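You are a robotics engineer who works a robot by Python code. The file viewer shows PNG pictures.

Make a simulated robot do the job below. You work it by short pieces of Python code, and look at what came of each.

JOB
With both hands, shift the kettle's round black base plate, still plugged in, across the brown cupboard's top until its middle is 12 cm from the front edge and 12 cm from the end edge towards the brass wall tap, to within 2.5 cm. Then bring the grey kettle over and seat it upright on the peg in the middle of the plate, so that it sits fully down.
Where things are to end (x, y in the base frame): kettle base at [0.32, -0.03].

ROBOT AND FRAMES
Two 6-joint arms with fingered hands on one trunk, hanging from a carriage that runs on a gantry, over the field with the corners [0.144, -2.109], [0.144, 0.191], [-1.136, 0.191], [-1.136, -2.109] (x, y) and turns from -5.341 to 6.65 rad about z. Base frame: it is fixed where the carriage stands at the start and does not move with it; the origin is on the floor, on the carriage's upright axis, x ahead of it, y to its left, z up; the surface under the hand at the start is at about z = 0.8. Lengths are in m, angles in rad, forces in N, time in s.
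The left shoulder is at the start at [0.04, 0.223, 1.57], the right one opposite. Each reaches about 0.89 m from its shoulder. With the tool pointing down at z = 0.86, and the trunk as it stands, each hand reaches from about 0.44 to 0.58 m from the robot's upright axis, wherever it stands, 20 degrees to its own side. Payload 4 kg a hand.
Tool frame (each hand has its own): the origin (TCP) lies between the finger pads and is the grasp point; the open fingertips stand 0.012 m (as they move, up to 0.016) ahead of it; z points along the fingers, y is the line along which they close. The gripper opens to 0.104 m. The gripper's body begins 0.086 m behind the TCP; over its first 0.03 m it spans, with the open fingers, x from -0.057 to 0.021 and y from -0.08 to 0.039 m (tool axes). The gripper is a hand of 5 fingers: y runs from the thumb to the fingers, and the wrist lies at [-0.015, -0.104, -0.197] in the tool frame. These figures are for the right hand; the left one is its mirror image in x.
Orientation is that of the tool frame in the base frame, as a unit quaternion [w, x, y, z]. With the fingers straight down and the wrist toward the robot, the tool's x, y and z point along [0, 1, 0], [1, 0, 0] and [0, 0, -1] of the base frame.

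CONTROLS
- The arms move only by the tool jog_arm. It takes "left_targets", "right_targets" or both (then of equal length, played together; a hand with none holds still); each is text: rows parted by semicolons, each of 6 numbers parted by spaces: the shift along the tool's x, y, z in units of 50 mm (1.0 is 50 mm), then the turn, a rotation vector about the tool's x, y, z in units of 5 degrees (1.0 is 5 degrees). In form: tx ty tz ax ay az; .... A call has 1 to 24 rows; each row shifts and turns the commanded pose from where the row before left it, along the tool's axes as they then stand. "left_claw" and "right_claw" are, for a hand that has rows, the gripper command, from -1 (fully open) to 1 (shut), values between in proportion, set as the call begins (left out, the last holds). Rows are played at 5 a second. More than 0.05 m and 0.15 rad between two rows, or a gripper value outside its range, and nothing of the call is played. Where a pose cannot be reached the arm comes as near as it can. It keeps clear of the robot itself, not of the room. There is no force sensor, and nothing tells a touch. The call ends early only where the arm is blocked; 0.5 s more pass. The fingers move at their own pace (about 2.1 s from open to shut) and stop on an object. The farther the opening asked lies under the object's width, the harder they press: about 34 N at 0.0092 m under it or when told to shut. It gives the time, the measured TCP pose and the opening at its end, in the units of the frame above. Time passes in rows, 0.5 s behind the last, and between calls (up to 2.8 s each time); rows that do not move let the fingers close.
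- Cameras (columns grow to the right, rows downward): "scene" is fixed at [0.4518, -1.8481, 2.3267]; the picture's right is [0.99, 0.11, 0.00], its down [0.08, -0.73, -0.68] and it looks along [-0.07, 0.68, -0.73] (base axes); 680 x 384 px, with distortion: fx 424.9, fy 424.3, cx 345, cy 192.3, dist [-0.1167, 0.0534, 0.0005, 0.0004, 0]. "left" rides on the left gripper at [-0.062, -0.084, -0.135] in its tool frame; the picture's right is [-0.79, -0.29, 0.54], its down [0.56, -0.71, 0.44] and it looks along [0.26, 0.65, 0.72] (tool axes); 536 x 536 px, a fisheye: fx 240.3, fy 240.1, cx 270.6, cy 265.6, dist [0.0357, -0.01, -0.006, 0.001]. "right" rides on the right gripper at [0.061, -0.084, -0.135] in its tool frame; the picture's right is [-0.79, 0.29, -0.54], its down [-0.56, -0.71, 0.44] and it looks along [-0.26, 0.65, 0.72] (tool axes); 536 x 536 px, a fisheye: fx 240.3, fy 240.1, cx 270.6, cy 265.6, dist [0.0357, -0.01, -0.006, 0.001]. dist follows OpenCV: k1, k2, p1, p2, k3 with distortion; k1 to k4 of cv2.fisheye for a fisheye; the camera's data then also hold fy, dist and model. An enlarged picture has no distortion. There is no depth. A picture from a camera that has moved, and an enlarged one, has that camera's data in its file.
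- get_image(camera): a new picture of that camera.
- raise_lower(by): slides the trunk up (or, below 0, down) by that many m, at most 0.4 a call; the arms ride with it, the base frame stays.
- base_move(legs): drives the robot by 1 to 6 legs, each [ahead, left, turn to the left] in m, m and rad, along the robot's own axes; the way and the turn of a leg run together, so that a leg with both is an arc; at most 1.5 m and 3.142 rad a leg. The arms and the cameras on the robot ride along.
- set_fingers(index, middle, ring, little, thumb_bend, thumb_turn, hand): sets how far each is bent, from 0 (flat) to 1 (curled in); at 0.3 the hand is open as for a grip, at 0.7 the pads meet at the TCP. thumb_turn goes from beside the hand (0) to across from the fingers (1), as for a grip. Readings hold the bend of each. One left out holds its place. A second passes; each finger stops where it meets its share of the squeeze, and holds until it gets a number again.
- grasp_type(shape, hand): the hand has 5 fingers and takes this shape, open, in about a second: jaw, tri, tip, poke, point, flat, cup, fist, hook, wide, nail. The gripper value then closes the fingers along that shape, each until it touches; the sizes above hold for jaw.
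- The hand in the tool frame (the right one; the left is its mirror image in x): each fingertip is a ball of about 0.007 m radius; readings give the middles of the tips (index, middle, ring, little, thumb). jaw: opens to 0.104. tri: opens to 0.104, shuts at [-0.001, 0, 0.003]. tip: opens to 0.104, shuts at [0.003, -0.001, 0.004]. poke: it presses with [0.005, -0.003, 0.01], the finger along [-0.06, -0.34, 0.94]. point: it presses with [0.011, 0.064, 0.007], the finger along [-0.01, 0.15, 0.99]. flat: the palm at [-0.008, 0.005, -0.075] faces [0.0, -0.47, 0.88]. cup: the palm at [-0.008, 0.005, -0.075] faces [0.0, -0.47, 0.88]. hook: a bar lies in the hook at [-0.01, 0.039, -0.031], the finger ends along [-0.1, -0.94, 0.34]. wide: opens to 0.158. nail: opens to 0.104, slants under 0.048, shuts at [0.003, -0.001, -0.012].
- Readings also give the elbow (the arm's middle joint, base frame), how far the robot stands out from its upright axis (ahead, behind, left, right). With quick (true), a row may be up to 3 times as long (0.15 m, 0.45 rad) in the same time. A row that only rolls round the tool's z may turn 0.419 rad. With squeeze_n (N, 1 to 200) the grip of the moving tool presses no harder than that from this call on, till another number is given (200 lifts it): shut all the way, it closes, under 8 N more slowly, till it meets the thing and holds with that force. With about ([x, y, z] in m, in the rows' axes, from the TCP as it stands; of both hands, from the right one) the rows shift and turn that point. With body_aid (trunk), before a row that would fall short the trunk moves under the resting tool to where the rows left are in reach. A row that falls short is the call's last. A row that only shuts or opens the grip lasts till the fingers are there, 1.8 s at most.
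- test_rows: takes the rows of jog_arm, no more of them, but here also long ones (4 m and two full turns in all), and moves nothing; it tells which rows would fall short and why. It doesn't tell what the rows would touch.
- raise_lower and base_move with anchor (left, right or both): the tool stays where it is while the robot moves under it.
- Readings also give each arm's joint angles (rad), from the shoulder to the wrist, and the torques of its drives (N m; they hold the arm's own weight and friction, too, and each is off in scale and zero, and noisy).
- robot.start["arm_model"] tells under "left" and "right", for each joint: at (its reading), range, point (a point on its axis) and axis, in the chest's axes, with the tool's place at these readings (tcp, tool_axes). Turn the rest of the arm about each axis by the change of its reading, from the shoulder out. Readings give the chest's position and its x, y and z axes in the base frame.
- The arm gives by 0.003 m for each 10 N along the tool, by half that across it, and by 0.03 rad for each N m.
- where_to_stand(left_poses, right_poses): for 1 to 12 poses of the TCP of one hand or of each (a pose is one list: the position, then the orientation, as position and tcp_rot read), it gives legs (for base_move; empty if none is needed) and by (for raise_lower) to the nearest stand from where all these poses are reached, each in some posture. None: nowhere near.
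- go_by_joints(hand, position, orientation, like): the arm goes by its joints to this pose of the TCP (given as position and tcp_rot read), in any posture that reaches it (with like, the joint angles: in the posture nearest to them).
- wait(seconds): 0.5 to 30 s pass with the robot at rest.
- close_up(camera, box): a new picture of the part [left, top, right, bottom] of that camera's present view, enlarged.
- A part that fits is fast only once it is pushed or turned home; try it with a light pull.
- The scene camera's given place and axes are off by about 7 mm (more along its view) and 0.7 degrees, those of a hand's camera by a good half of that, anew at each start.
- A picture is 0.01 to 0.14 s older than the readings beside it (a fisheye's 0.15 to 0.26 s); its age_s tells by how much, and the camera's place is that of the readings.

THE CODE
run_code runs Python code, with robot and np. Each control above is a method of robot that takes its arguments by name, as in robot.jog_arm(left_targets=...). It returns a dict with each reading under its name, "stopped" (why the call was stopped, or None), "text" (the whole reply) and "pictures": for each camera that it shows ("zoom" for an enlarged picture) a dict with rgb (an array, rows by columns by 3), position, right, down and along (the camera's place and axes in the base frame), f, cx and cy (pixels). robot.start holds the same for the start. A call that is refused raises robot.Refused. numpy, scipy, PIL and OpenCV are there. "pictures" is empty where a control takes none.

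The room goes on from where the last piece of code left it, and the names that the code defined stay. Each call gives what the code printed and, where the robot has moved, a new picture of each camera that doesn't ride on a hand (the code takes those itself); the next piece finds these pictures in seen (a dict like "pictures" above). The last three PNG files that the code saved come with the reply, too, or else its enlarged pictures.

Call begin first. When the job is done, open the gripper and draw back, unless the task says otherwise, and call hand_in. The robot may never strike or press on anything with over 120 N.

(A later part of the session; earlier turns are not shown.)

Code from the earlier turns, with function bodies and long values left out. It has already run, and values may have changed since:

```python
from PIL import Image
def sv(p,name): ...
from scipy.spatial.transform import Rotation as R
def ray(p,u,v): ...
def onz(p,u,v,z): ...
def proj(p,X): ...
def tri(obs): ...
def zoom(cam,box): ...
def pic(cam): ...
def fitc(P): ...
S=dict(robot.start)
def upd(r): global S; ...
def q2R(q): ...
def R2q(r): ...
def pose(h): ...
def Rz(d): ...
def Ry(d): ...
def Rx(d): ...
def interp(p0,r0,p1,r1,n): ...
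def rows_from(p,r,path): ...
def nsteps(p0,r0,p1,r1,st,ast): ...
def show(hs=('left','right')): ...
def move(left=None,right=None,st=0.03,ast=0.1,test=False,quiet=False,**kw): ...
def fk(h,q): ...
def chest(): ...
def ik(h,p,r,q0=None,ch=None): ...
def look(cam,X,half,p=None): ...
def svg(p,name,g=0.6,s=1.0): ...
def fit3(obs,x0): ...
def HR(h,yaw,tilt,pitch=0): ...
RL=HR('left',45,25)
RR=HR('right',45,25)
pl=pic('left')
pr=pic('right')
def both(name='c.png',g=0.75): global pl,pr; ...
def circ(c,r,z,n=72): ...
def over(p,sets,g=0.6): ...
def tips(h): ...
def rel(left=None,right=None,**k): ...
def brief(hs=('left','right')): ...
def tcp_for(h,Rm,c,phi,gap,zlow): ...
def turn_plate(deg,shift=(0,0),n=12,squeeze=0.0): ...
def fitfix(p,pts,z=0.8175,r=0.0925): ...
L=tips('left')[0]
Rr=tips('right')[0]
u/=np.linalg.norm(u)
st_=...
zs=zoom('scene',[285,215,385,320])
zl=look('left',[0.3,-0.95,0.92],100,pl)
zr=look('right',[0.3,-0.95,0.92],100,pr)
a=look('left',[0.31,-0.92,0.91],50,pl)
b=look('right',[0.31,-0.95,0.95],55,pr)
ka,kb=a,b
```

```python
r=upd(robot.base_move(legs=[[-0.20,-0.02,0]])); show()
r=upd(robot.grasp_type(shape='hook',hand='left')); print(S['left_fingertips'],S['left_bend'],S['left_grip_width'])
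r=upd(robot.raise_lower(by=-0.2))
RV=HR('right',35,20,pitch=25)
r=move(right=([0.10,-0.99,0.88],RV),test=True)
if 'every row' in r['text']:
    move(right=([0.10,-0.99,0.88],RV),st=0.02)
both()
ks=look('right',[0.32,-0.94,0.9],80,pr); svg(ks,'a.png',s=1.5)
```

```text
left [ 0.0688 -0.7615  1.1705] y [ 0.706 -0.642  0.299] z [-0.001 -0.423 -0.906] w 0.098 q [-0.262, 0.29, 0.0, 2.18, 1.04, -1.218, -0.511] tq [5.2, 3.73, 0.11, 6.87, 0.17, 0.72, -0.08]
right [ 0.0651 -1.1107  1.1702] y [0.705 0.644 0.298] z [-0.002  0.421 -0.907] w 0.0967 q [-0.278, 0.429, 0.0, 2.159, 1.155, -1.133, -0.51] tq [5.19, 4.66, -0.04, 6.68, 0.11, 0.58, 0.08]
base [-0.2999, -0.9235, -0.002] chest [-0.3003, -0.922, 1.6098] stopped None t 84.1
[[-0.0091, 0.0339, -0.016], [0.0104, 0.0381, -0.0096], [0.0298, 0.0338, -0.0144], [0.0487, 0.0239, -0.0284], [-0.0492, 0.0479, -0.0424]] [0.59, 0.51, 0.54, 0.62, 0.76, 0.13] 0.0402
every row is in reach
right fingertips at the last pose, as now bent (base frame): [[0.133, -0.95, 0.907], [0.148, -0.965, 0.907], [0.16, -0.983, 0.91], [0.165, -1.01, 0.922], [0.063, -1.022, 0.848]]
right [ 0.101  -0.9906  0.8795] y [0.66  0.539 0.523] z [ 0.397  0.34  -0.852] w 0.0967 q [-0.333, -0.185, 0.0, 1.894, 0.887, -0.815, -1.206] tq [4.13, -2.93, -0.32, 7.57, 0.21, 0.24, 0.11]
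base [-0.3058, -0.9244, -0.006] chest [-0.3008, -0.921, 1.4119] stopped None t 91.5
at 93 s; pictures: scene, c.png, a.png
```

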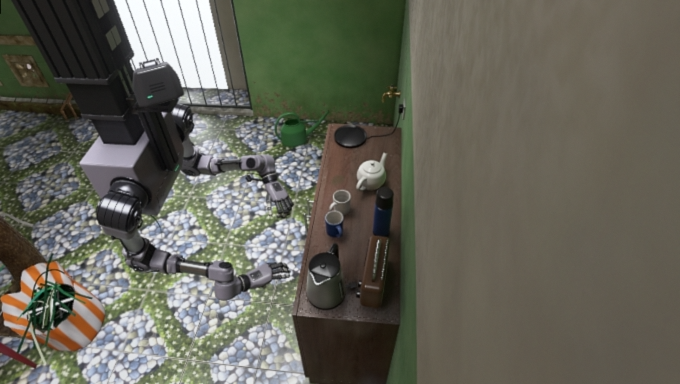

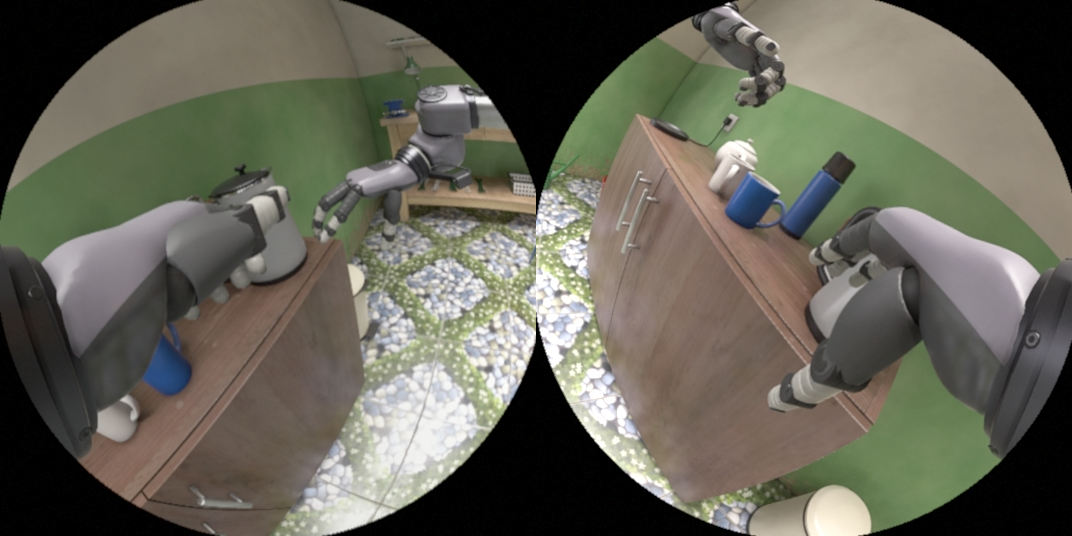

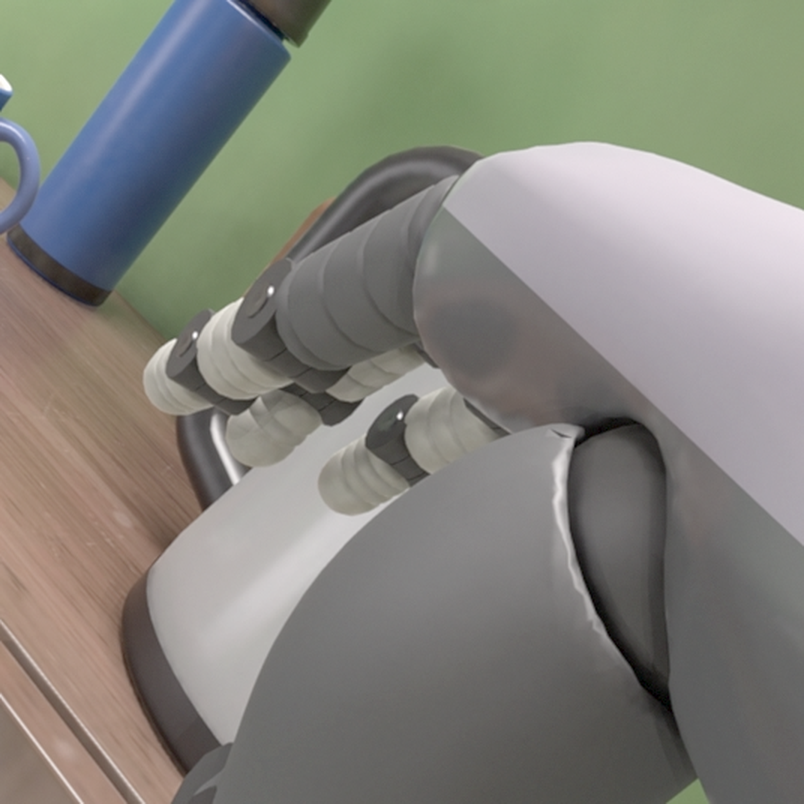

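```python
CAM={'right':dict(p=[0.061,-0.084,-0.135],r=[-0.79,0.29,-0.54],d=[-0.56,-0.71,0.44],a=[-0.26,0.65,0.72]),'left':dict(p=[-0.062,-0.084,-0.135],r=[-0.79,-0.29,0.54],d=[0.56,-0.71,0.44],a=[0.26,0.65,0.72])}
def vcam(h,p,r):
    c=CAM[h]; return dict(position=np.array(p)+r.apply(c['p']),right=r.apply(c['r']),down=r.apply(c['d']),along=r.apply(c['a']),f=240.3,fy=240.1,cx=270.6,cy=265.6,dist=[0.0357,-0.01,-0.006,0.001],model='fisheye')
K=np.array([[0.333,-0.87,0.97],[0.333,-0.87,0.83],[0.29,-1.08,1.0],[0.3,-1.08,0.8]])
for yaw,tilt,pit in((0,0,20),(-15,0,20),(-30,0,15),(-15,20,10),(-30,20,0)):
    Rm=HR('right',yaw,tilt,pit); p=np.array([0.09,-1.10,0.90]); v=vcam('right',p,Rm)
    print(yaw,tilt,pit,v['position'].round(2),proj(v,K).round(0).tolist(),ik('right',p,Rm)[:2])
```

```text
0 0 20 [-0.04 -1.04  1.  ] [[191.0, 88.0], [149.0, 162.0], [318.0, 153.0], [235.0, 253.0]] (array([-0.442, -0.371,  0.   ,  1.986, -0.091, -0.543, -0.291]), 0.0)
-15 0 20 [-0.02 -1.02  1.  ] [[134.0, 79.0], [103.0, 167.0], [282.0, 128.0], [211.0, 243.0]] (array([-0.441, -0.401,  0.   ,  1.893, -0.431, -0.439,  0.205]), 0.009)
-30 0 15 [ 0.01 -1.01  1.02] [[73.0, 69.0], [58.0, 170.0], [248.0, 96.0], [187.0, 225.0]] (array([-0.394, -0.401,  0.   ,  1.815, -0.745, -0.549,  0.691]), 0.0227)
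-15 20 10 [-0.   -1.07  1.04] [[130.0, 102.0], [134.0, 184.0], [280.0, 104.0], [249.0, 231.0]] (array([-0.36 , -0.212,  0.   ,  2.028,  0.054, -0.886,  0.185]), 0.0)
-30 20 0 [ 0.05 -1.06  1.06] [[61.0, 84.0], [87.0, 168.0], [242.0, 55.0], [222.0, 193.0]] (array([-0.239, -0.308,  0.   ,  1.974, -0.244, -1.171,  0.492]), 0.0)
at 93 s; pictures: none, as the robot has not moved
```

```python
RV=HR('right',-5,15,20); pv=[0.085,-1.13,0.88]
r=move(right=(pv,RV),test=True)
if 'every row' in r['text']:
    move(right=(pv,RV),st=0.02)
both()
ks=look('right',[0.32,-0.94,0.9],70,pr); svg(ks,'a.png',s=1.5)
hk=look('right',pose('left')[0]+pose('left')[1].apply([0,0,-0.05]),50,pr); svg(hk,'b.png')
```

```text
every row is in reach
right fingertips at the last pose, as now bent (base frame): [[0.14, -1.123, 0.898], [0.142, -1.143, 0.892], [0.141, -1.165, 0.89], [0.13, -1.192, 0.898], [0.03, -1.124, 0.86]]
right [ 0.0846 -1.1295  0.8804] y [ 0.945 -0.085  0.316] z [ 0.327  0.26  -0.908] w 0.0967 q [-0.449, -0.065, 0.0, 1.969, 0.293, -0.55, -0.089] tq [1.16, -0.85, 0.12, 8.16, -0.77, 1.0, 0.03]
base [-0.3058, -0.9243, -0.006] chest [-0.3007, -0.921, 1.4119] stopped None t 97.0
at 99 s; pictures: scene, c.png, a.png, b.png
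```

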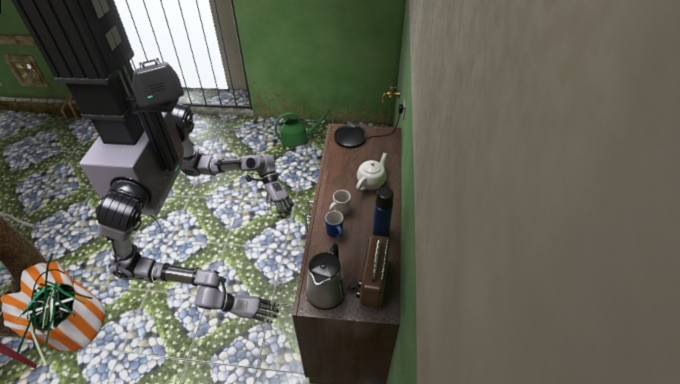

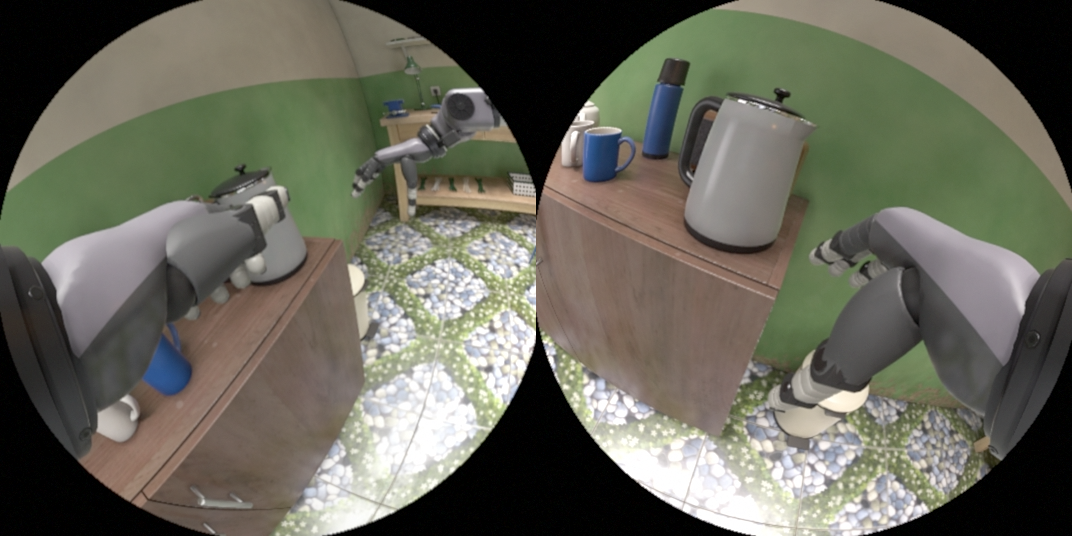

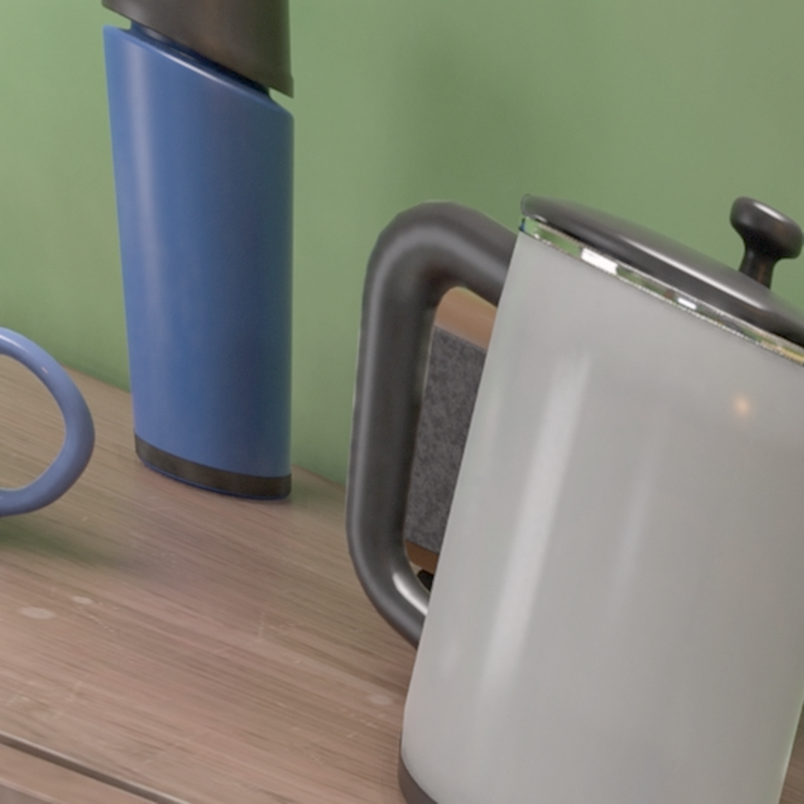

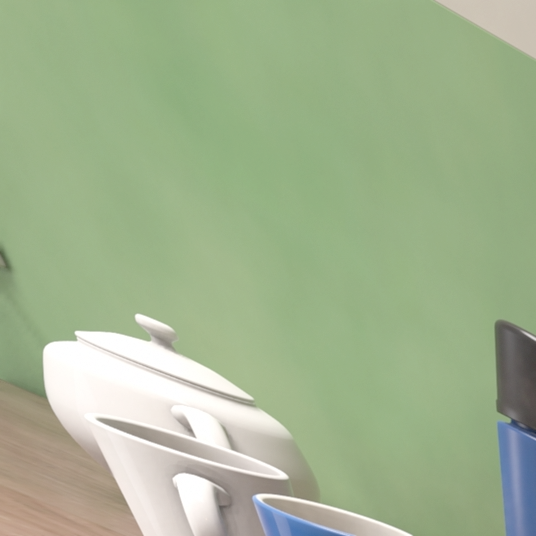

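```python
Kc=np.array([0.309,-0.999])
h1=tri([(ka,158,50),(kb,925-536,137)]);h2=tri([(ka,226,73),(kb,850-536,140)]);print(h1,h2)
A=np.array([(205,100),(165,130),(132,175),(122,230),(131,300),(147,370),(170,385),(200,362),(228,338)],float)
Ad=np.concatenate([np.linspace(A[i],A[i+1],15) for i in range(len(A)-1)])
for u,v in [(505,265),(450,243),(410,265),(394,330),(385,420),(377,510),(388,575),(415,615)]:
    b=min((tri([(ks,u/1.5,v/1.5),(ka,a,c)]) for a,c in Ad),key=lambda t:t[1][0]); d=b[0][:2]-Kc
    print(b,'r %.3f ang %.1f'%(np.linalg.norm(d),np.degrees(np.arctan2(d[1],d[0]))))
def onplane(p,u,v,P0,n):
    o,d=ray(p,u,v); return o+d*((np.array(P0)-o)@n)/(d@n)
ang=np.radians(79); e=np.array([np.cos(ang),np.sin(ang),0]); n=np.array([e[1],-e[0],0])
for nm,pts in (('outer',[(520,235),(440,201),(385,230),(362,290),(353,420),(346,520),(360,585),(415,645)]),('inner',[(497,305),(460,287),(437,305),(420,420),(404,535),(420,582)])):
    print(nm,[( round((onplane(ks,u/1.5,v/1.5,[*Kc,0],n)[:2]-Kc)@e[:2],3), round(onplane(ks,u/1.5,v/1.5,[*Kc,0],n)[2],3)) for u,v in pts])
```

```text
(array([ 0.338 , -0.9441,  0.9937]), array([0.0011, 0.0011])) (array([ 0.3081, -0.9377,  0.9943]), array([0.0015, 0.0015]))
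(array([ 0.3193, -0.9273,  0.9796]), array([0.0001, 0.0001])) r 0.072 ang 81.8
(array([ 0.3274, -0.9034,  0.9782]), array([0.0001, 0.0001])) r 0.097 ang 79.1
(array([ 0.3318, -0.8878,  0.9663]), array([0.0002, 0.0002])) r 0.114 ang 78.4
(array([ 0.3355, -0.8814,  0.9436]), array([0.0002, 0.0002])) r 0.121 ang 77.3
(array([ 0.3384, -0.8789,  0.9113]), array([0.0005, 0.0005])) r 0.124 ang 76.2
(array([ 0.3397, -0.8764,  0.875 ]), array([0.0003, 0.0003])) r 0.126 ang 75.9
(array([ 0.3183, -0.8955,  0.8582]), array([0., 0.])) r 0.104 ang 84.9
(array([ 0.3216, -0.9062,  0.8448]), array([0.0001, 0.0001])) r 0.094 ang 82.3
outer [(np.float64(0.071), np.float64(0.99)), (np.float64(0.103), np.float64(0.989)), (np.float64(0.124), np.float64(0.973)), (np.float64(0.132), np.float64(0.952)), (np.float64(0.133), np.float64(0.907)), (np.float64(0.135), np.float64(0.867)), (np.float64(0.126), np.float64(0.843)), (np.float64(0.096), np.float64(0.829))]
inner [(np.float64(0.076), np.float64(0.967)), (np.float64(0.092), np.float64(0.967)), (np.float64(0.1), np.float64(0.958)), (np.float64(0.103), np.float64(0.918)), (np.float64(0.106), np.float64(0.873)), (np.float64(0.097), np.float64(0.857))]
at 99 s; pictures: none, as the robot has not moved
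```

```python
def RGf(a):
    a=np.radians(a); return R.from_matrix(np.array([[0,0,-1],[-np.sin(a),np.cos(a),0],[np.cos(a),np.sin(a),0]]).T)
RG=RGf(-82.5); print(RG.as_matrix().round(2))
BAR=np.array([0.3347,-0.8829,0.939])
def tcpG(y,z): return BAR-RG.apply([0,y,z])
G=tcpG(0.012,-0.052); print(G)
for bx,by,cz in((-0.2,-1.0,1.35),(-0.2,-1.0,1.41),(-0.16,-1.0,1.41),(-0.2,-0.96,1.35),(-0.24,-1.0,1.3)):
    for dz in (0,0.16):
        q,e,pts=ik('left',G+[0,0,dz],RG,ch=(np.array([bx,by,cz]),R.identity())); print(bx,by,cz,dz,q,e,pts[3],pts[5])
print(ik('left',[0.12,-0.84,1.08],RG))
r=move(left=([0.12,-0.84,1.08],RG),test=True)
```

```text
[[ 0.    0.99  0.13]
 [ 0.    0.13 -0.99]
 [-1.    0.    0.  ]]
[ 0.32959002 -0.93602145  0.939     ]
-0.2 -1.0 1.35 0 [ 0.055  0.056  0.     1.542  1.6   -0.796  0.037] 0.0 [-0.111 -0.758  1.009] [ 0.2   -0.754  0.924]
-0.2 -1.0 1.35 0.16 [ 0.054 -0.018  0.     2.03   1.108 -0.921  0.664] 0.0 [-0.111 -0.783  1.008] [ 0.2   -0.754  1.084]
-0.2 -1.0 1.41 0 [ 0.131  0.073  0.     1.245  1.823 -0.835 -0.263] 0.0 [-0.085 -0.752  1.074] [ 0.2   -0.754  0.924]
-0.2 -1.0 1.41 0.16 [ 0.025  0.013  0.     1.882  1.268 -0.844  0.457] 0.0 [-0.121 -0.773  1.067] [ 0.2   -0.754  1.084]
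-0.16 -1.0 1.41 0 [ 0.003  0.078  0.     1.396  1.81  -0.822 -0.234] 0.0 [-0.089 -0.75   1.067] [ 0.2   -0.754  0.924]
-0.16 -1.0 1.41 0.16 [-0.09   0.013  0.     2.004  1.262 -0.845  0.466] 0.0 [-0.121 -0.772  1.065] [ 0.2   -0.754  1.084]
-0.2 -0.96 1.35 0 [ 0.055 -0.049  0.     1.543  1.495 -0.793  0.038] 0.0 [-0.111 -0.754  1.008] [ 0.2   -0.754  0.924]
-0.2 -0.96 1.35 0.16 [ 0.057 -0.179  0.     2.019  0.992 -0.978  0.613] 0.0 [-0.11  -0.798  1.014] [ 0.2   -0.754  1.084]
-0.24 -1.0 1.3 0 [ 0.148  0.035  0.     1.587  1.447 -0.807  0.229] 0.0 [-0.119 -0.765  0.964] [ 0.2   -0.754  0.924]
-0.24 -1.0 1.3 0.16 [ 0.211 -0.034  0.     1.992  1.019 -0.982  0.79 ] 0.0 [-0.099 -0.789  0.97 ] [ 0.2   -0.754  1.084]
(array([-0.298,  0.119,  0.   ,  2.122,  1.419, -0.762,  0.365]), 0.0, array([[-0.26 , -0.769,  1.412],
       [-0.26 , -0.698,  1.412],
       [-0.29 , -0.686,  1.314],
       [-0.332, -0.657,  1.076],
       [-0.228, -0.66 ,  1.072],
       [-0.009, -0.658,  1.065],
       [ 0.029, -0.697,  1.065]]))
every row is in reach
left fingertips at the last pose, as now bent (base frame): [[0.151, -0.819, 1.089], [0.156, -0.826, 1.07], [0.149, -0.82, 1.051], [0.137, -0.808, 1.032], [0.163, -0.792, 1.13]]
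at 101 s; pictures: scene
```

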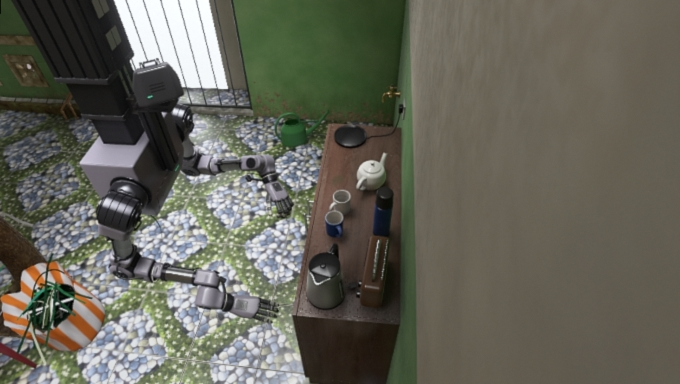

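```python
RV=HR('right',20,15,15)
r=move(left=([0.12,-0.87,0.97],RG),right=([0.06,-1.12,0.90],RV),test=True)
if 'every row' in r['text']:
    move(left=([0.12,-0.87,0.97],RG),right=([0.06,-1.12,0.90],RV),st=0.02)
    hc=pose('left')[0]+RG.apply([0,0.01,-0.05])
    pr=pic('right'); a=look('right',hc,55,pr); pl0=pic('left')
    Z='0 0 0 0 0 0'
    r=upd(robot.jog_arm(left_targets=';'.join([Z]*10),left_claw=1,squeeze_n=200)); print(S['left_fingertips'],S['left_bend'],S['left_grip_width'])
    b=look('right',hc,55); pl1=pic('left')
    barpts=np.array([pose('left')[0]+RG.apply([x,0.012,-0.052]) for x in np.arange(-0.03,0.08,0.005)])
    Image.fromarray(np.hstack([over(a,[(barpts,(255,0,0))]),over(b,[(barpts,(255,0,0))])])).save('a.png')
    Image.fromarray(np.hstack([over(pl0,[(barpts,(255,0,0))]),over(pl1,[(barpts,(255,0,0))])])).save('b.png')
```

```text
every row is in reach
left fingertips at the last pose, as now bent (base frame): [[0.151, -0.849, 0.979], [0.156, -0.855, 0.96], [0.149, -0.85, 0.941], [0.137, -0.838, 0.922], [0.163, -0.822, 1.02]]
right fingertips at the last pose, as now bent (base frame): [[0.107, -1.091, 0.917], [0.117, -1.109, 0.913], [0.125, -1.129, 0.914], [0.125, -1.157, 0.926], [0.009, -1.139, 0.878]]
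left [ 0.1194 -0.87    0.9692] y [ 0.991  0.135 -0.001] z [ 0.135 -0.991  0.003] w 0.0402 q [-0.234, 0.049, 0.0, 1.724, 1.703, -0.785, -0.113] tq [4.77, 0.43, -0.03, 7.36, 0.8, -0.02, -0.15]
right [ 0.059  -1.1206  0.9   ] y [0.882 0.334 0.333] z [ 0.254  0.258 -0.932] w 0.0967 q [-0.476, 0.103, 0.0, 2.1, 0.658, -0.759, -0.522] tq [1.89, 1.6, 0.02, 7.53, -0.19, 0.83, 0.09]
base [-0.3058, -0.9244, -0.006] chest [-0.3008, -0.9211, 1.4119] stopped None t 106.7
[[-0.0065, -0.0005, -0.0643], [0.0101, -0.0005, -0.064], [0.0265, -0.0025, -0.0649], [0.0439, -0.0023, -0.0647], [-0.0382, 0.0528, -0.0432]] [1.0, 1.0, 1.0, 0.98, 0.82, 0.14] 0.0001
at 112 s; pictures: scene, a.png, b.png
```

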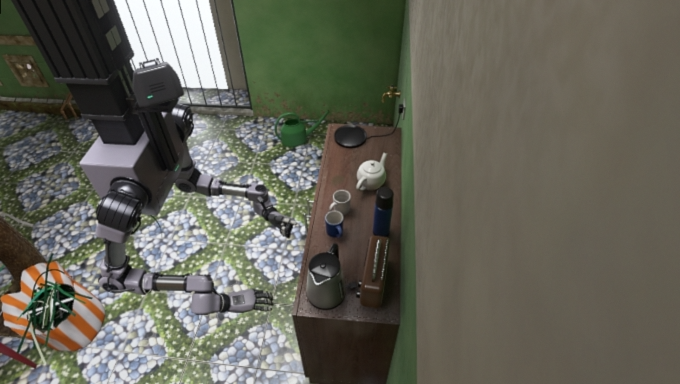

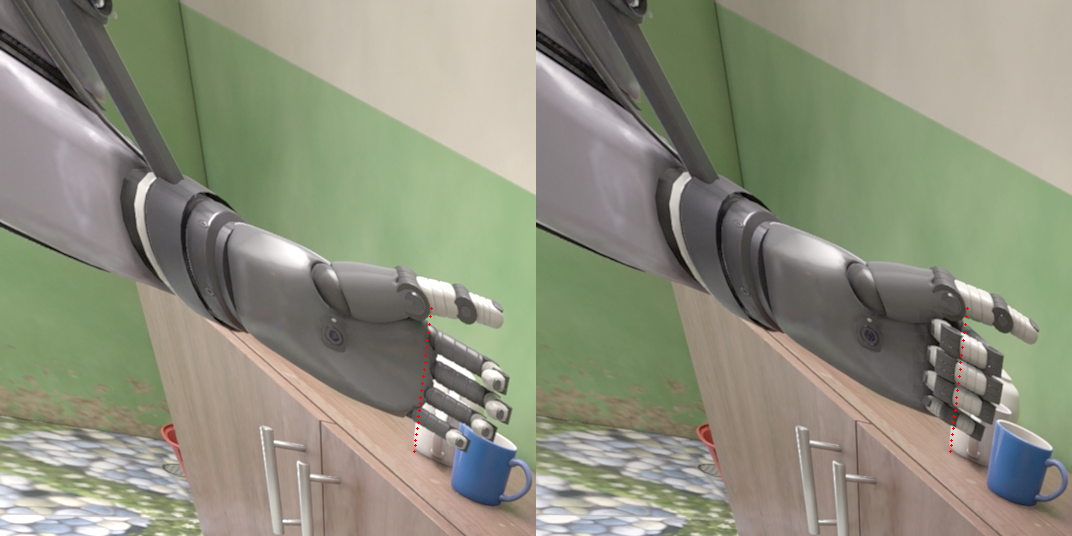

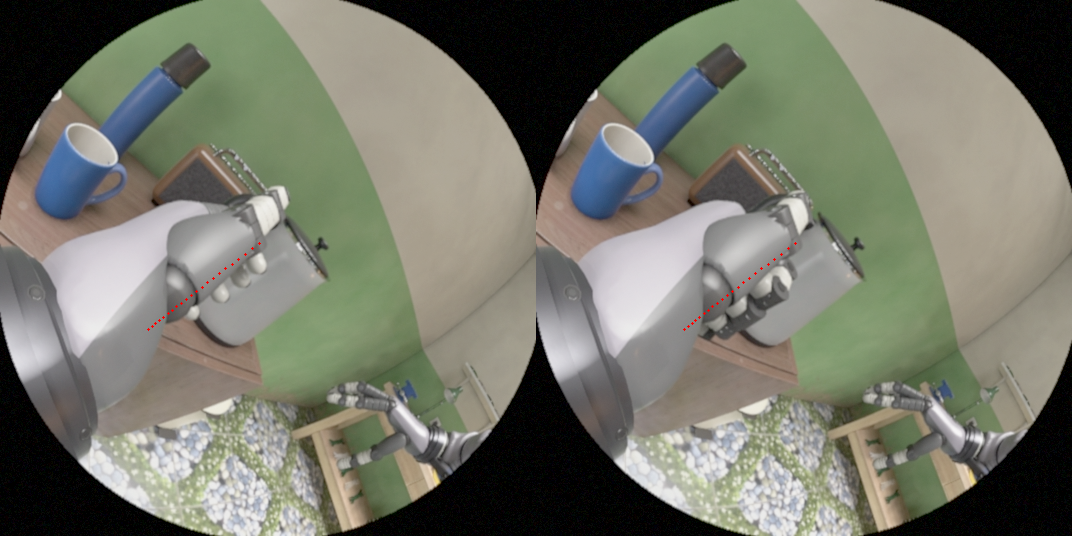

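```python
r=upd(robot.jog_arm(left_targets=';'.join([Z]*10),left_claw=-1)); print(S['left_fingertips'],S['left_bend'])
ims=[];ims2=[]
for tb,tt in((0.0,0.0),(0.35,0.0),(0.2,1.0)):
    r=upd(robot.set_fingers(hand='left',thumb_bend=tb,thumb_turn=tt,index=0.45,middle=0.45,ring=0.45,little=0.45)); r=upd(robot.wait(seconds=1)); print(S['left_fingertips'],S['left_bend'])
    ims.append(over(look('right',hc,55),[(barpts,(255,0,0))])); ims2.append(over(pic('left'),[(barpts,(255,0,0))]))
Image.fromarray(np.hstack(ims)).save('a.png');Image.fromarray(np.hstack(ims2)).save('b.png')
```

```text
[[-0.009, 0.0331, -0.0177], [0.0101, 0.0373, -0.0108], [0.029, 0.0315, -0.0157], [0.0481, 0.0218, -0.0311], [-0.0496, 0.048, -0.0423]] [0.59, 0.53, 0.58, 0.67, 0.75, 0.13]
[[-0.0091, 0.0396, 0.0046], [0.0097, 0.0394, 0.0036], [0.0288, 0.0393, 0.0005], [0.0485, 0.0271, -0.0125], [-0.1068, -0.0445, -0.0888]] [0.45, 0.45, 0.45, 0.55, 0.05, 0.0]
[[-0.0091, 0.0396, 0.0046], [0.0097, 0.0394, 0.0036], [0.0288, 0.0393, 0.0005], [0.0514, 0.0383, -0.0114], [-0.1076, -0.0237, -0.0773]] [0.45, 0.45, 0.45, 0.46, 0.33, 0.0]
[[-0.0091, 0.0396, 0.0046], [0.0097, 0.0394, 0.0036], [0.0288, 0.0393, 0.0005], [0.0514, 0.0383, -0.0114], [-0.0053, -0.068, 0.0001]] [0.45, 0.45, 0.45, 0.46, 0.3, 0.94]
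at 126 s; pictures: scene, a.png, b.png
```

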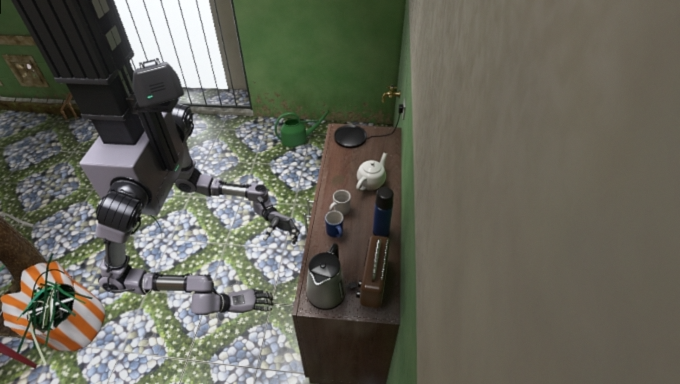

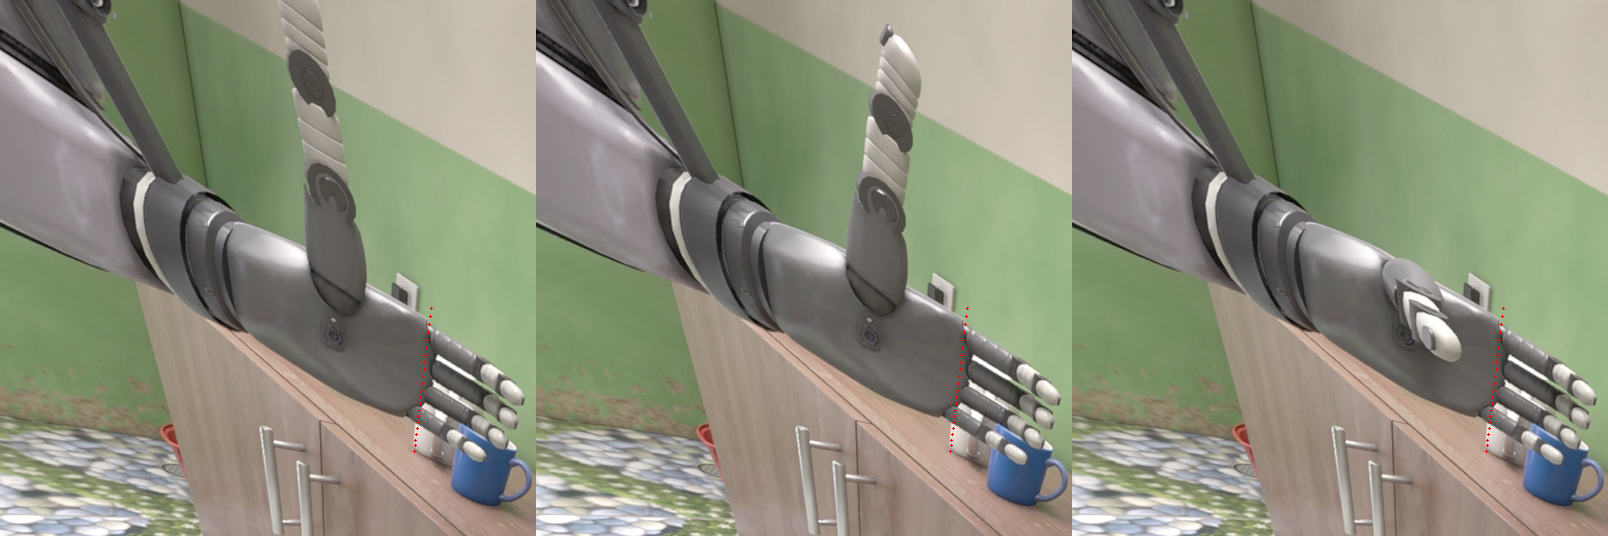

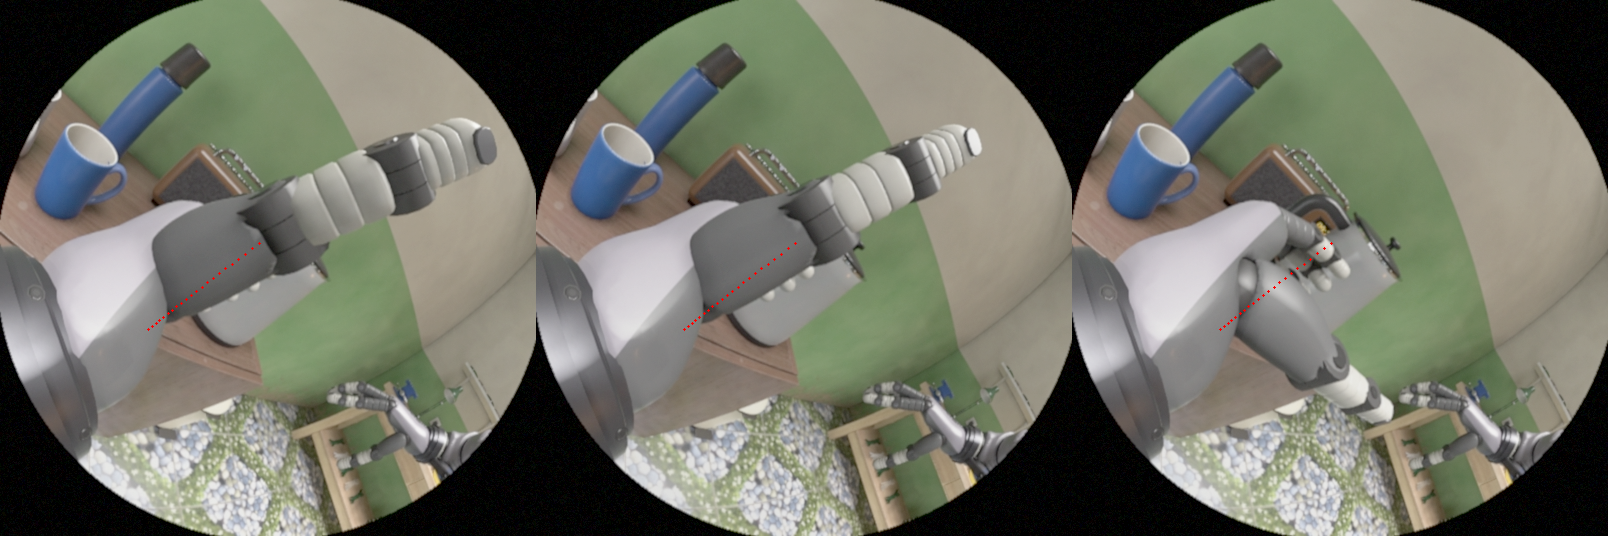

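```python
r=upd(robot.grasp_type(shape='hook',hand='left')); r=upd(robot.wait(seconds=1.5)); print(S['left_fingertips'],S['left_bend'])
r=upd(robot.set_fingers(hand='left',thumb_bend=0.0,thumb_turn=0.9)); r=upd(robot.wait(seconds=1.5)); print(S['left_fingertips'],S['left_bend'])
r=upd(robot.set_fingers(hand='left',index=1,middle=0.9,ring=0.8,little=1)); print(S['t'],S['left_fingertips'],S['left_bend'])
for i in range(4):
    r=upd(robot.wait(seconds=0.5)); print(S['t'],S['left_fingertips'],S['left_bend'])
both()
```

```text
[[-0.0092, 0.0332, -0.0161], [0.0099, 0.0373, -0.01], [0.0284, 0.0311, -0.0158], [0.0484, 0.0212, -0.0305], [-0.0496, 0.0481, -0.0418]] [0.59, 0.53, 0.58, 0.67, 0.77, 0.14]
[[-0.0092, 0.0332, -0.0161], [0.0099, 0.0373, -0.01], [0.0284, 0.0311, -0.0158], [0.0484, 0.0212, -0.0305], [-0.0166, -0.0796, -0.0084]] [0.59, 0.53, 0.58, 0.67, 0.0, 0.85]
135.3 [[-0.0068, 0.0001, -0.0342], [0.0099, -0.0001, -0.0276], [0.0257, -0.0003, -0.0142], [0.043, -0.0053, -0.0479], [-0.0166, -0.0796, -0.0084]] [0.85, 0.82, 0.76, 0.86, 0.0, 0.85]
135.9 [[-0.0068, -0.0073, -0.0543], [0.0101, -0.0135, -0.0386], [0.0252, -0.0122, -0.0204], [0.042, -0.01, -0.0642], [-0.0166, -0.0796, -0.0084]] [0.98, 0.9, 0.8, 0.98, 0.0, 0.85]
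136.6 [[-0.007, -0.0056, -0.0577], [0.0101, -0.0135, -0.0386], [0.0252, -0.0122, -0.0204], [0.0416, -0.0113, -0.0661], [-0.0166, -0.0796, -0.0084]] [1.0, 0.9, 0.8, 1.0, 0.0, 0.85]
137.2 [[-0.007, -0.0056, -0.0577], [0.0101, -0.0135, -0.0386], [0.0252, -0.0122, -0.0204], [0.0416, -0.0113, -0.0661], [-0.0166, -0.0796, -0.0084]] [1.0, 0.9, 0.8, 1.0, 0.0, 0.85]
137.9 [[-0.007, -0.0056, -0.0577], [0.0101, -0.0135, -0.0386], [0.0252, -0.0122, -0.0204], [0.0416, -0.0113, -0.0661], [-0.0166, -0.0796, -0.0084]] [1.0, 0.9, 0.8, 1.0, 0.0, 0.85]
at 138 s; pictures: scene, c.png
```

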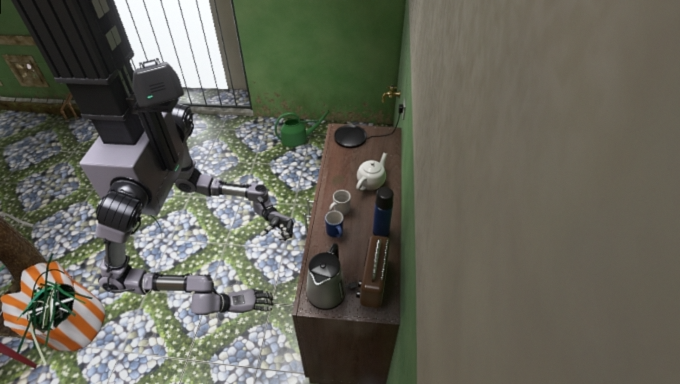

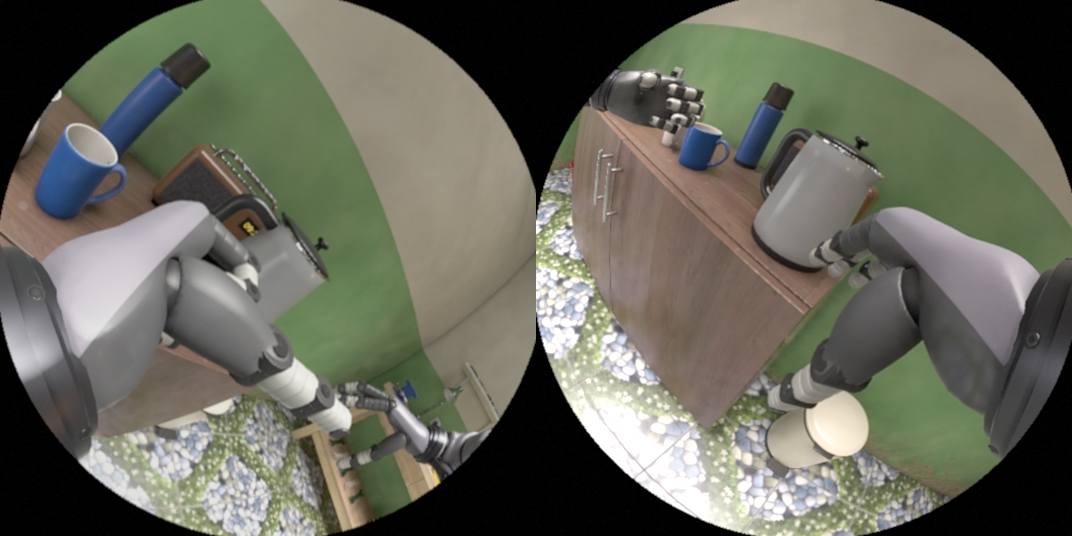

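```python
r=upd(robot.grasp_type(shape='hook',hand='left')); r=upd(robot.wait(seconds=2))
r=upd(robot.set_fingers(hand='left',thumb_bend=0.0,thumb_turn=0.9)); r=upd(robot.wait(seconds=1)); print(S['left_fingertips'],S['left_bend'])
move(left=([0.16,-0.82,1.12],RG),right=([0.0,-1.12,0.92],RV),st=0.02)
r=upd(robot.base_move(legs=[[0.10,-0.07,0]])); show()
P1=tcpG(-0.006,-0.043); print(P1)
r=move(left=(P1+[0,0,0.16],RG),test=True)
if 'every row' in r['text']:
    move(left=(P1+[0,0,0.16],RG),st=0.015)
print(S['left_fingertips'])
both(); svg(zoom('scene',[270,195,400,320]),'a.png')
```

```text
[[-0.0089, 0.0331, -0.0164], [0.01, 0.036, -0.0108], [0.0287, 0.0312, -0.0163], [0.0476, 0.0209, -0.0294], [-0.0171, -0.0799, -0.0089]] [0.6, 0.53, 0.58, 0.67, 0.0, 0.86]
left [ 0.1608 -0.8203  1.1198] y [0.991 0.134 0.   ] z [ 0.134 -0.991 -0.002] w 0.0975 q [-0.176, 0.183, 0.0, 2.133, 1.34, -0.77, 0.559] tq [6.0, 1.78, -0.11, 6.89, 0.37, 0.8, -0.22]
right [-0.     -1.1208  0.9182] y [0.885 0.331 0.329] z [ 0.247  0.265 -0.932] w 0.0967 q [-0.667, 0.129, 0.0, 2.255, 0.663, -0.717, -0.506] tq [-0.69, 1.56, -0.14, 7.65, -0.27, 0.66, 0.05]
base [-0.3058, -0.9243, -0.006] chest [-0.3008, -0.9212, 1.4119] stopped None t 148.4
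left [ 0.2593 -0.8903  1.1208] y [0.991 0.134 0.002] z [ 0.134 -0.991  0.   ] w 0.0975 q [-0.176, 0.183, 0.0, 2.131, 1.344, -0.766, 0.557] tq [6.78, 1.55, 0.21, 7.14, 0.26, 0.57, -0.19]
right [ 0.0999 -1.1902  0.9183] y [0.885 0.331 0.329] z [ 0.247  0.265 -0.932] w 0.0967 q [-0.667, 0.131, 0.0, 2.255, 0.663, -0.717, -0.504] tq [-1.43, 1.3, 0.02, 7.73, -0.32, 0.66, 0.08]
base [-0.1984, -0.9929, 0.008] chest [-0.201, -0.9933, 1.4125] stopped None t 150.0
[ 0.3462613  -0.92474897  0.939     ]
every row is in reach
left fingertips at the last pose, as now bent (base frame): [[0.377, -0.904, 1.108], [0.381, -0.909, 1.089], [0.375, -0.904, 1.07], [0.364, -0.892, 1.051], [0.266, -0.926, 1.116]]
left [ 0.3473 -0.9259  1.1011] y [0.991 0.133 0.001] z [ 0.133 -0.991 -0.001] w 0.0975 q [0.079, 0.024, 0.0, 1.819, 1.286, -0.836, 0.447] tq [11.01, -0.49, 0.18, 7.44, 0.36, 0.6, -0.14]
base [-0.1981, -0.9932, 0.008] chest [-0.2011, -0.9933, 1.4125] stopped None t 152.2
[[-0.0089, 0.0331, -0.0164], [0.01, 0.036, -0.0108], [0.0287, 0.0312, -0.0163], [0.0476, 0.0209, -0.0294], [-0.0171, -0.0799, -0.0089]]
at 154 s; pictures: scene, c.png, a.png
```

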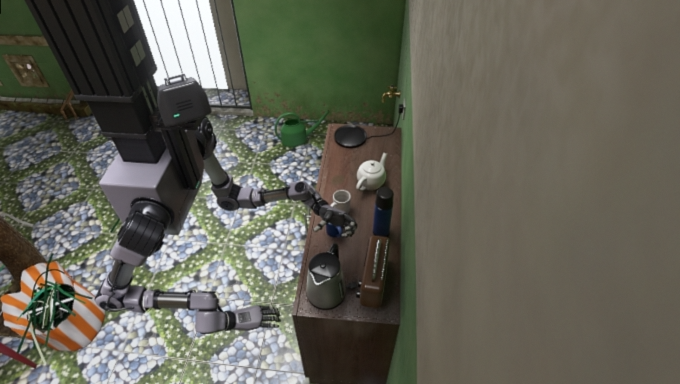

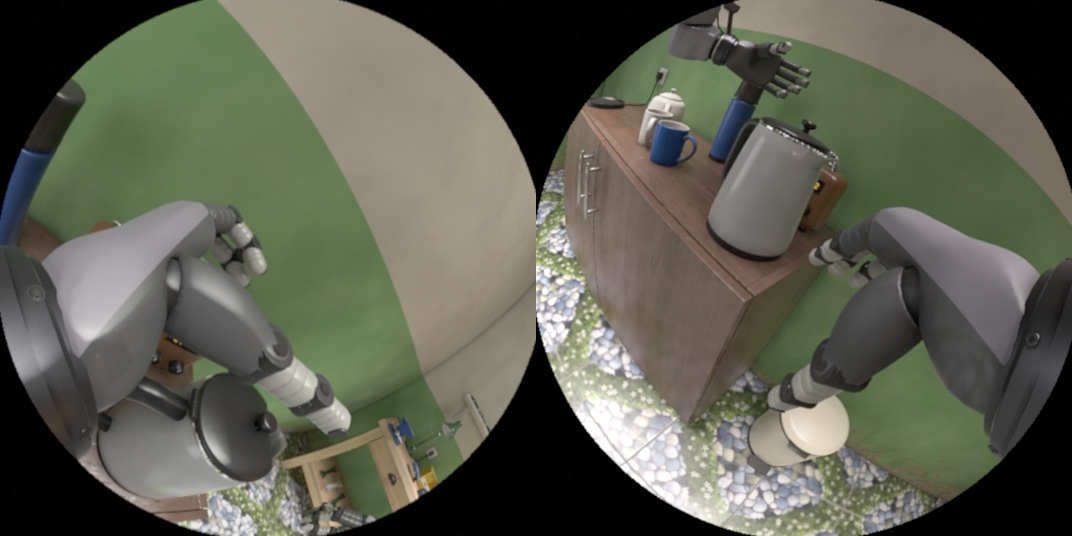

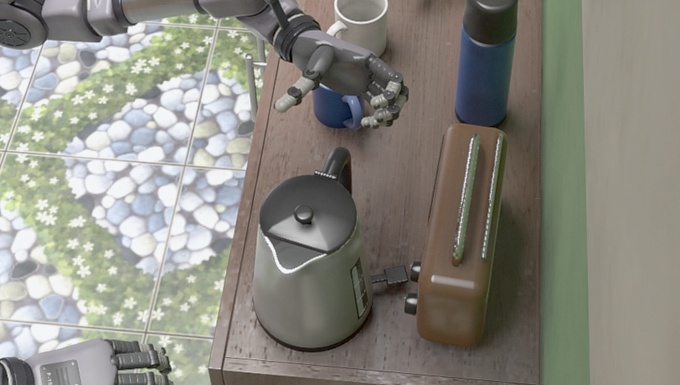

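```python
r=move(right=([0.09,-1.09,0.90],RV),test=True)
if 'every row' in r['text']: move(right=([0.09,-1.09,0.90],RV),st=0.02,quiet=True)
move(left=(P1+[0,0,0.06],RG),st=0.008); brief(['left'])
def handle_pts(Kc=Kc,ang=77.5,z0=0.8):
    e=np.array([np.cos(np.radians(ang)),np.sin(np.radians(ang))])
    pr_=[(0.07,0.179),(0.08,0.179),(0.097,0.178),(0.112,0.166),(0.117,0.15),(0.118,0.135),(0.119,0.12),(0.119,0.105),(0.12,0.09),(0.121,0.072),(0.112,0.05),(0.094,0.043)]
    return np.array([[*(Kc+e*a),z0+b] for a,b in pr_])
both()
svg(zoom('scene',[290,210,380,300]),'a.png')
a=look('left',BAR+[0,-0.02,0.02],100,pl); b=look('right',BAR,55,pr)
st_=[(handle_pts(),(255,0,0))]
Image.fromarray(np.hstack([over(a,st_),over(b,st_)])).save('b.png')
```

```text
right hand would fall short: row 3, 4 (row 3: the arm would meet the robot's body; short by 0.02 m and 0.0 rad; another posture of the arm reaches the last pose; with body_aid the robot looks for a place from which the rows are in reach)
right fingertips at the last pose, as now bent (base frame): [[0.137, -1.06, 0.918], [0.147, -1.079, 0.915], [0.154, -1.099, 0.915], [0.155, -1.127, 0.927], [0.038, -1.109, 0.88]]
left [ 0.3455 -0.9246  0.9956] y [0.991 0.135 0.001] z [ 0.135 -0.991  0.001] w 0.0975 q [0.112, 0.068, 0.0, 1.457, 1.639, -0.798, -0.002] tq [11.09, 0.86, 0.12, 7.09, 0.66, -0.02, -0.11]
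base [-0.1981, -0.9932, 0.008] chest [-0.2009, -0.9934, 1.4125] stopped None t 158.6
l [ 0.3455 -0.9246  0.9956] tipz [1.005 0.986 0.967 0.948 1.013] tq [11.1  0.9  7.1  0.7 -0.  -0.1]
at 161 s; pictures: scene, c.png, a.png, b.png
```

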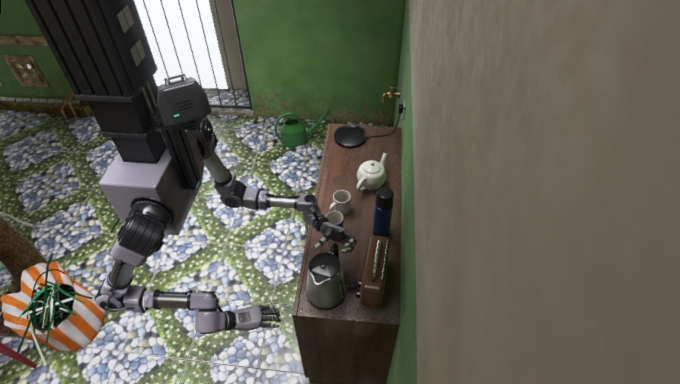

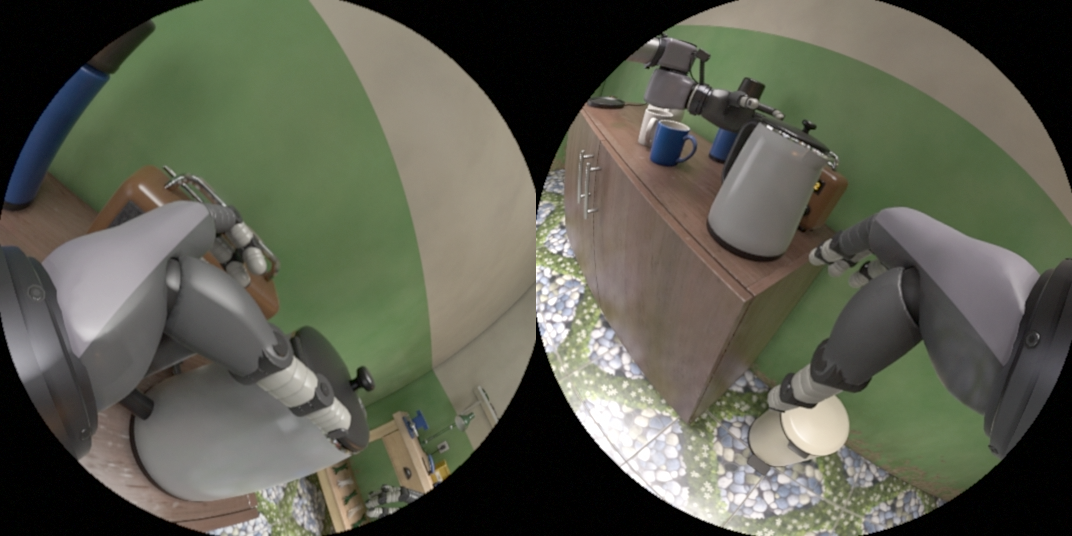

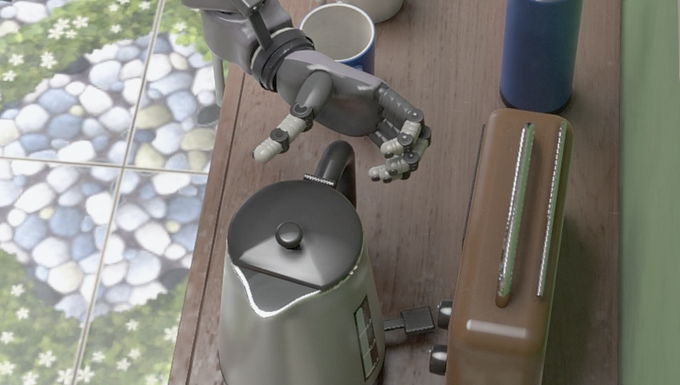

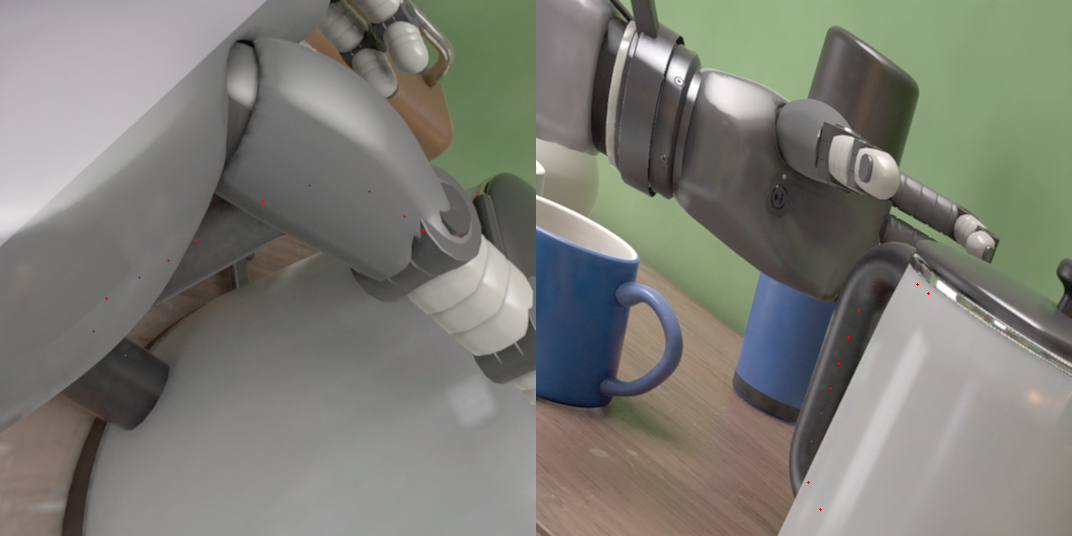

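```python
move(left=(P1+[0,0,0.0],RG),st=0.006); brief(['left'])
both()
svg(zoom('scene',[290,210,380,300]),'a.png')
a=look('left',BAR+[0,-0.02,0.02],100,pl); b=look('right',BAR,55,pr)
Image.fromarray(np.hstack([over(a,st_),over(b,st_)])).save('b.png')
```

```text
left [ 0.3459 -0.9229  0.9389] y [0.992 0.126 0.   ] z [ 0.126 -0.992 -0.002] w 0.0975 q [0.201, 0.084, 0.0, 1.141, 1.855, -0.857, -0.3] tq [12.57, 1.24, 0.02, 6.99, 0.84, -0.33, -0.11]
base [-0.1981, -0.9932, 0.008] chest [-0.201, -0.9933, 1.4125] stopped None t 165.0
l [ 0.3459 -0.9229  0.9389] tipz [0.948 0.929 0.91  0.891 0.956] tq [12.6  1.2  7.   0.8 -0.3 -0.1]
at 167 s; pictures: scene, c.png, a.png, b.png
```

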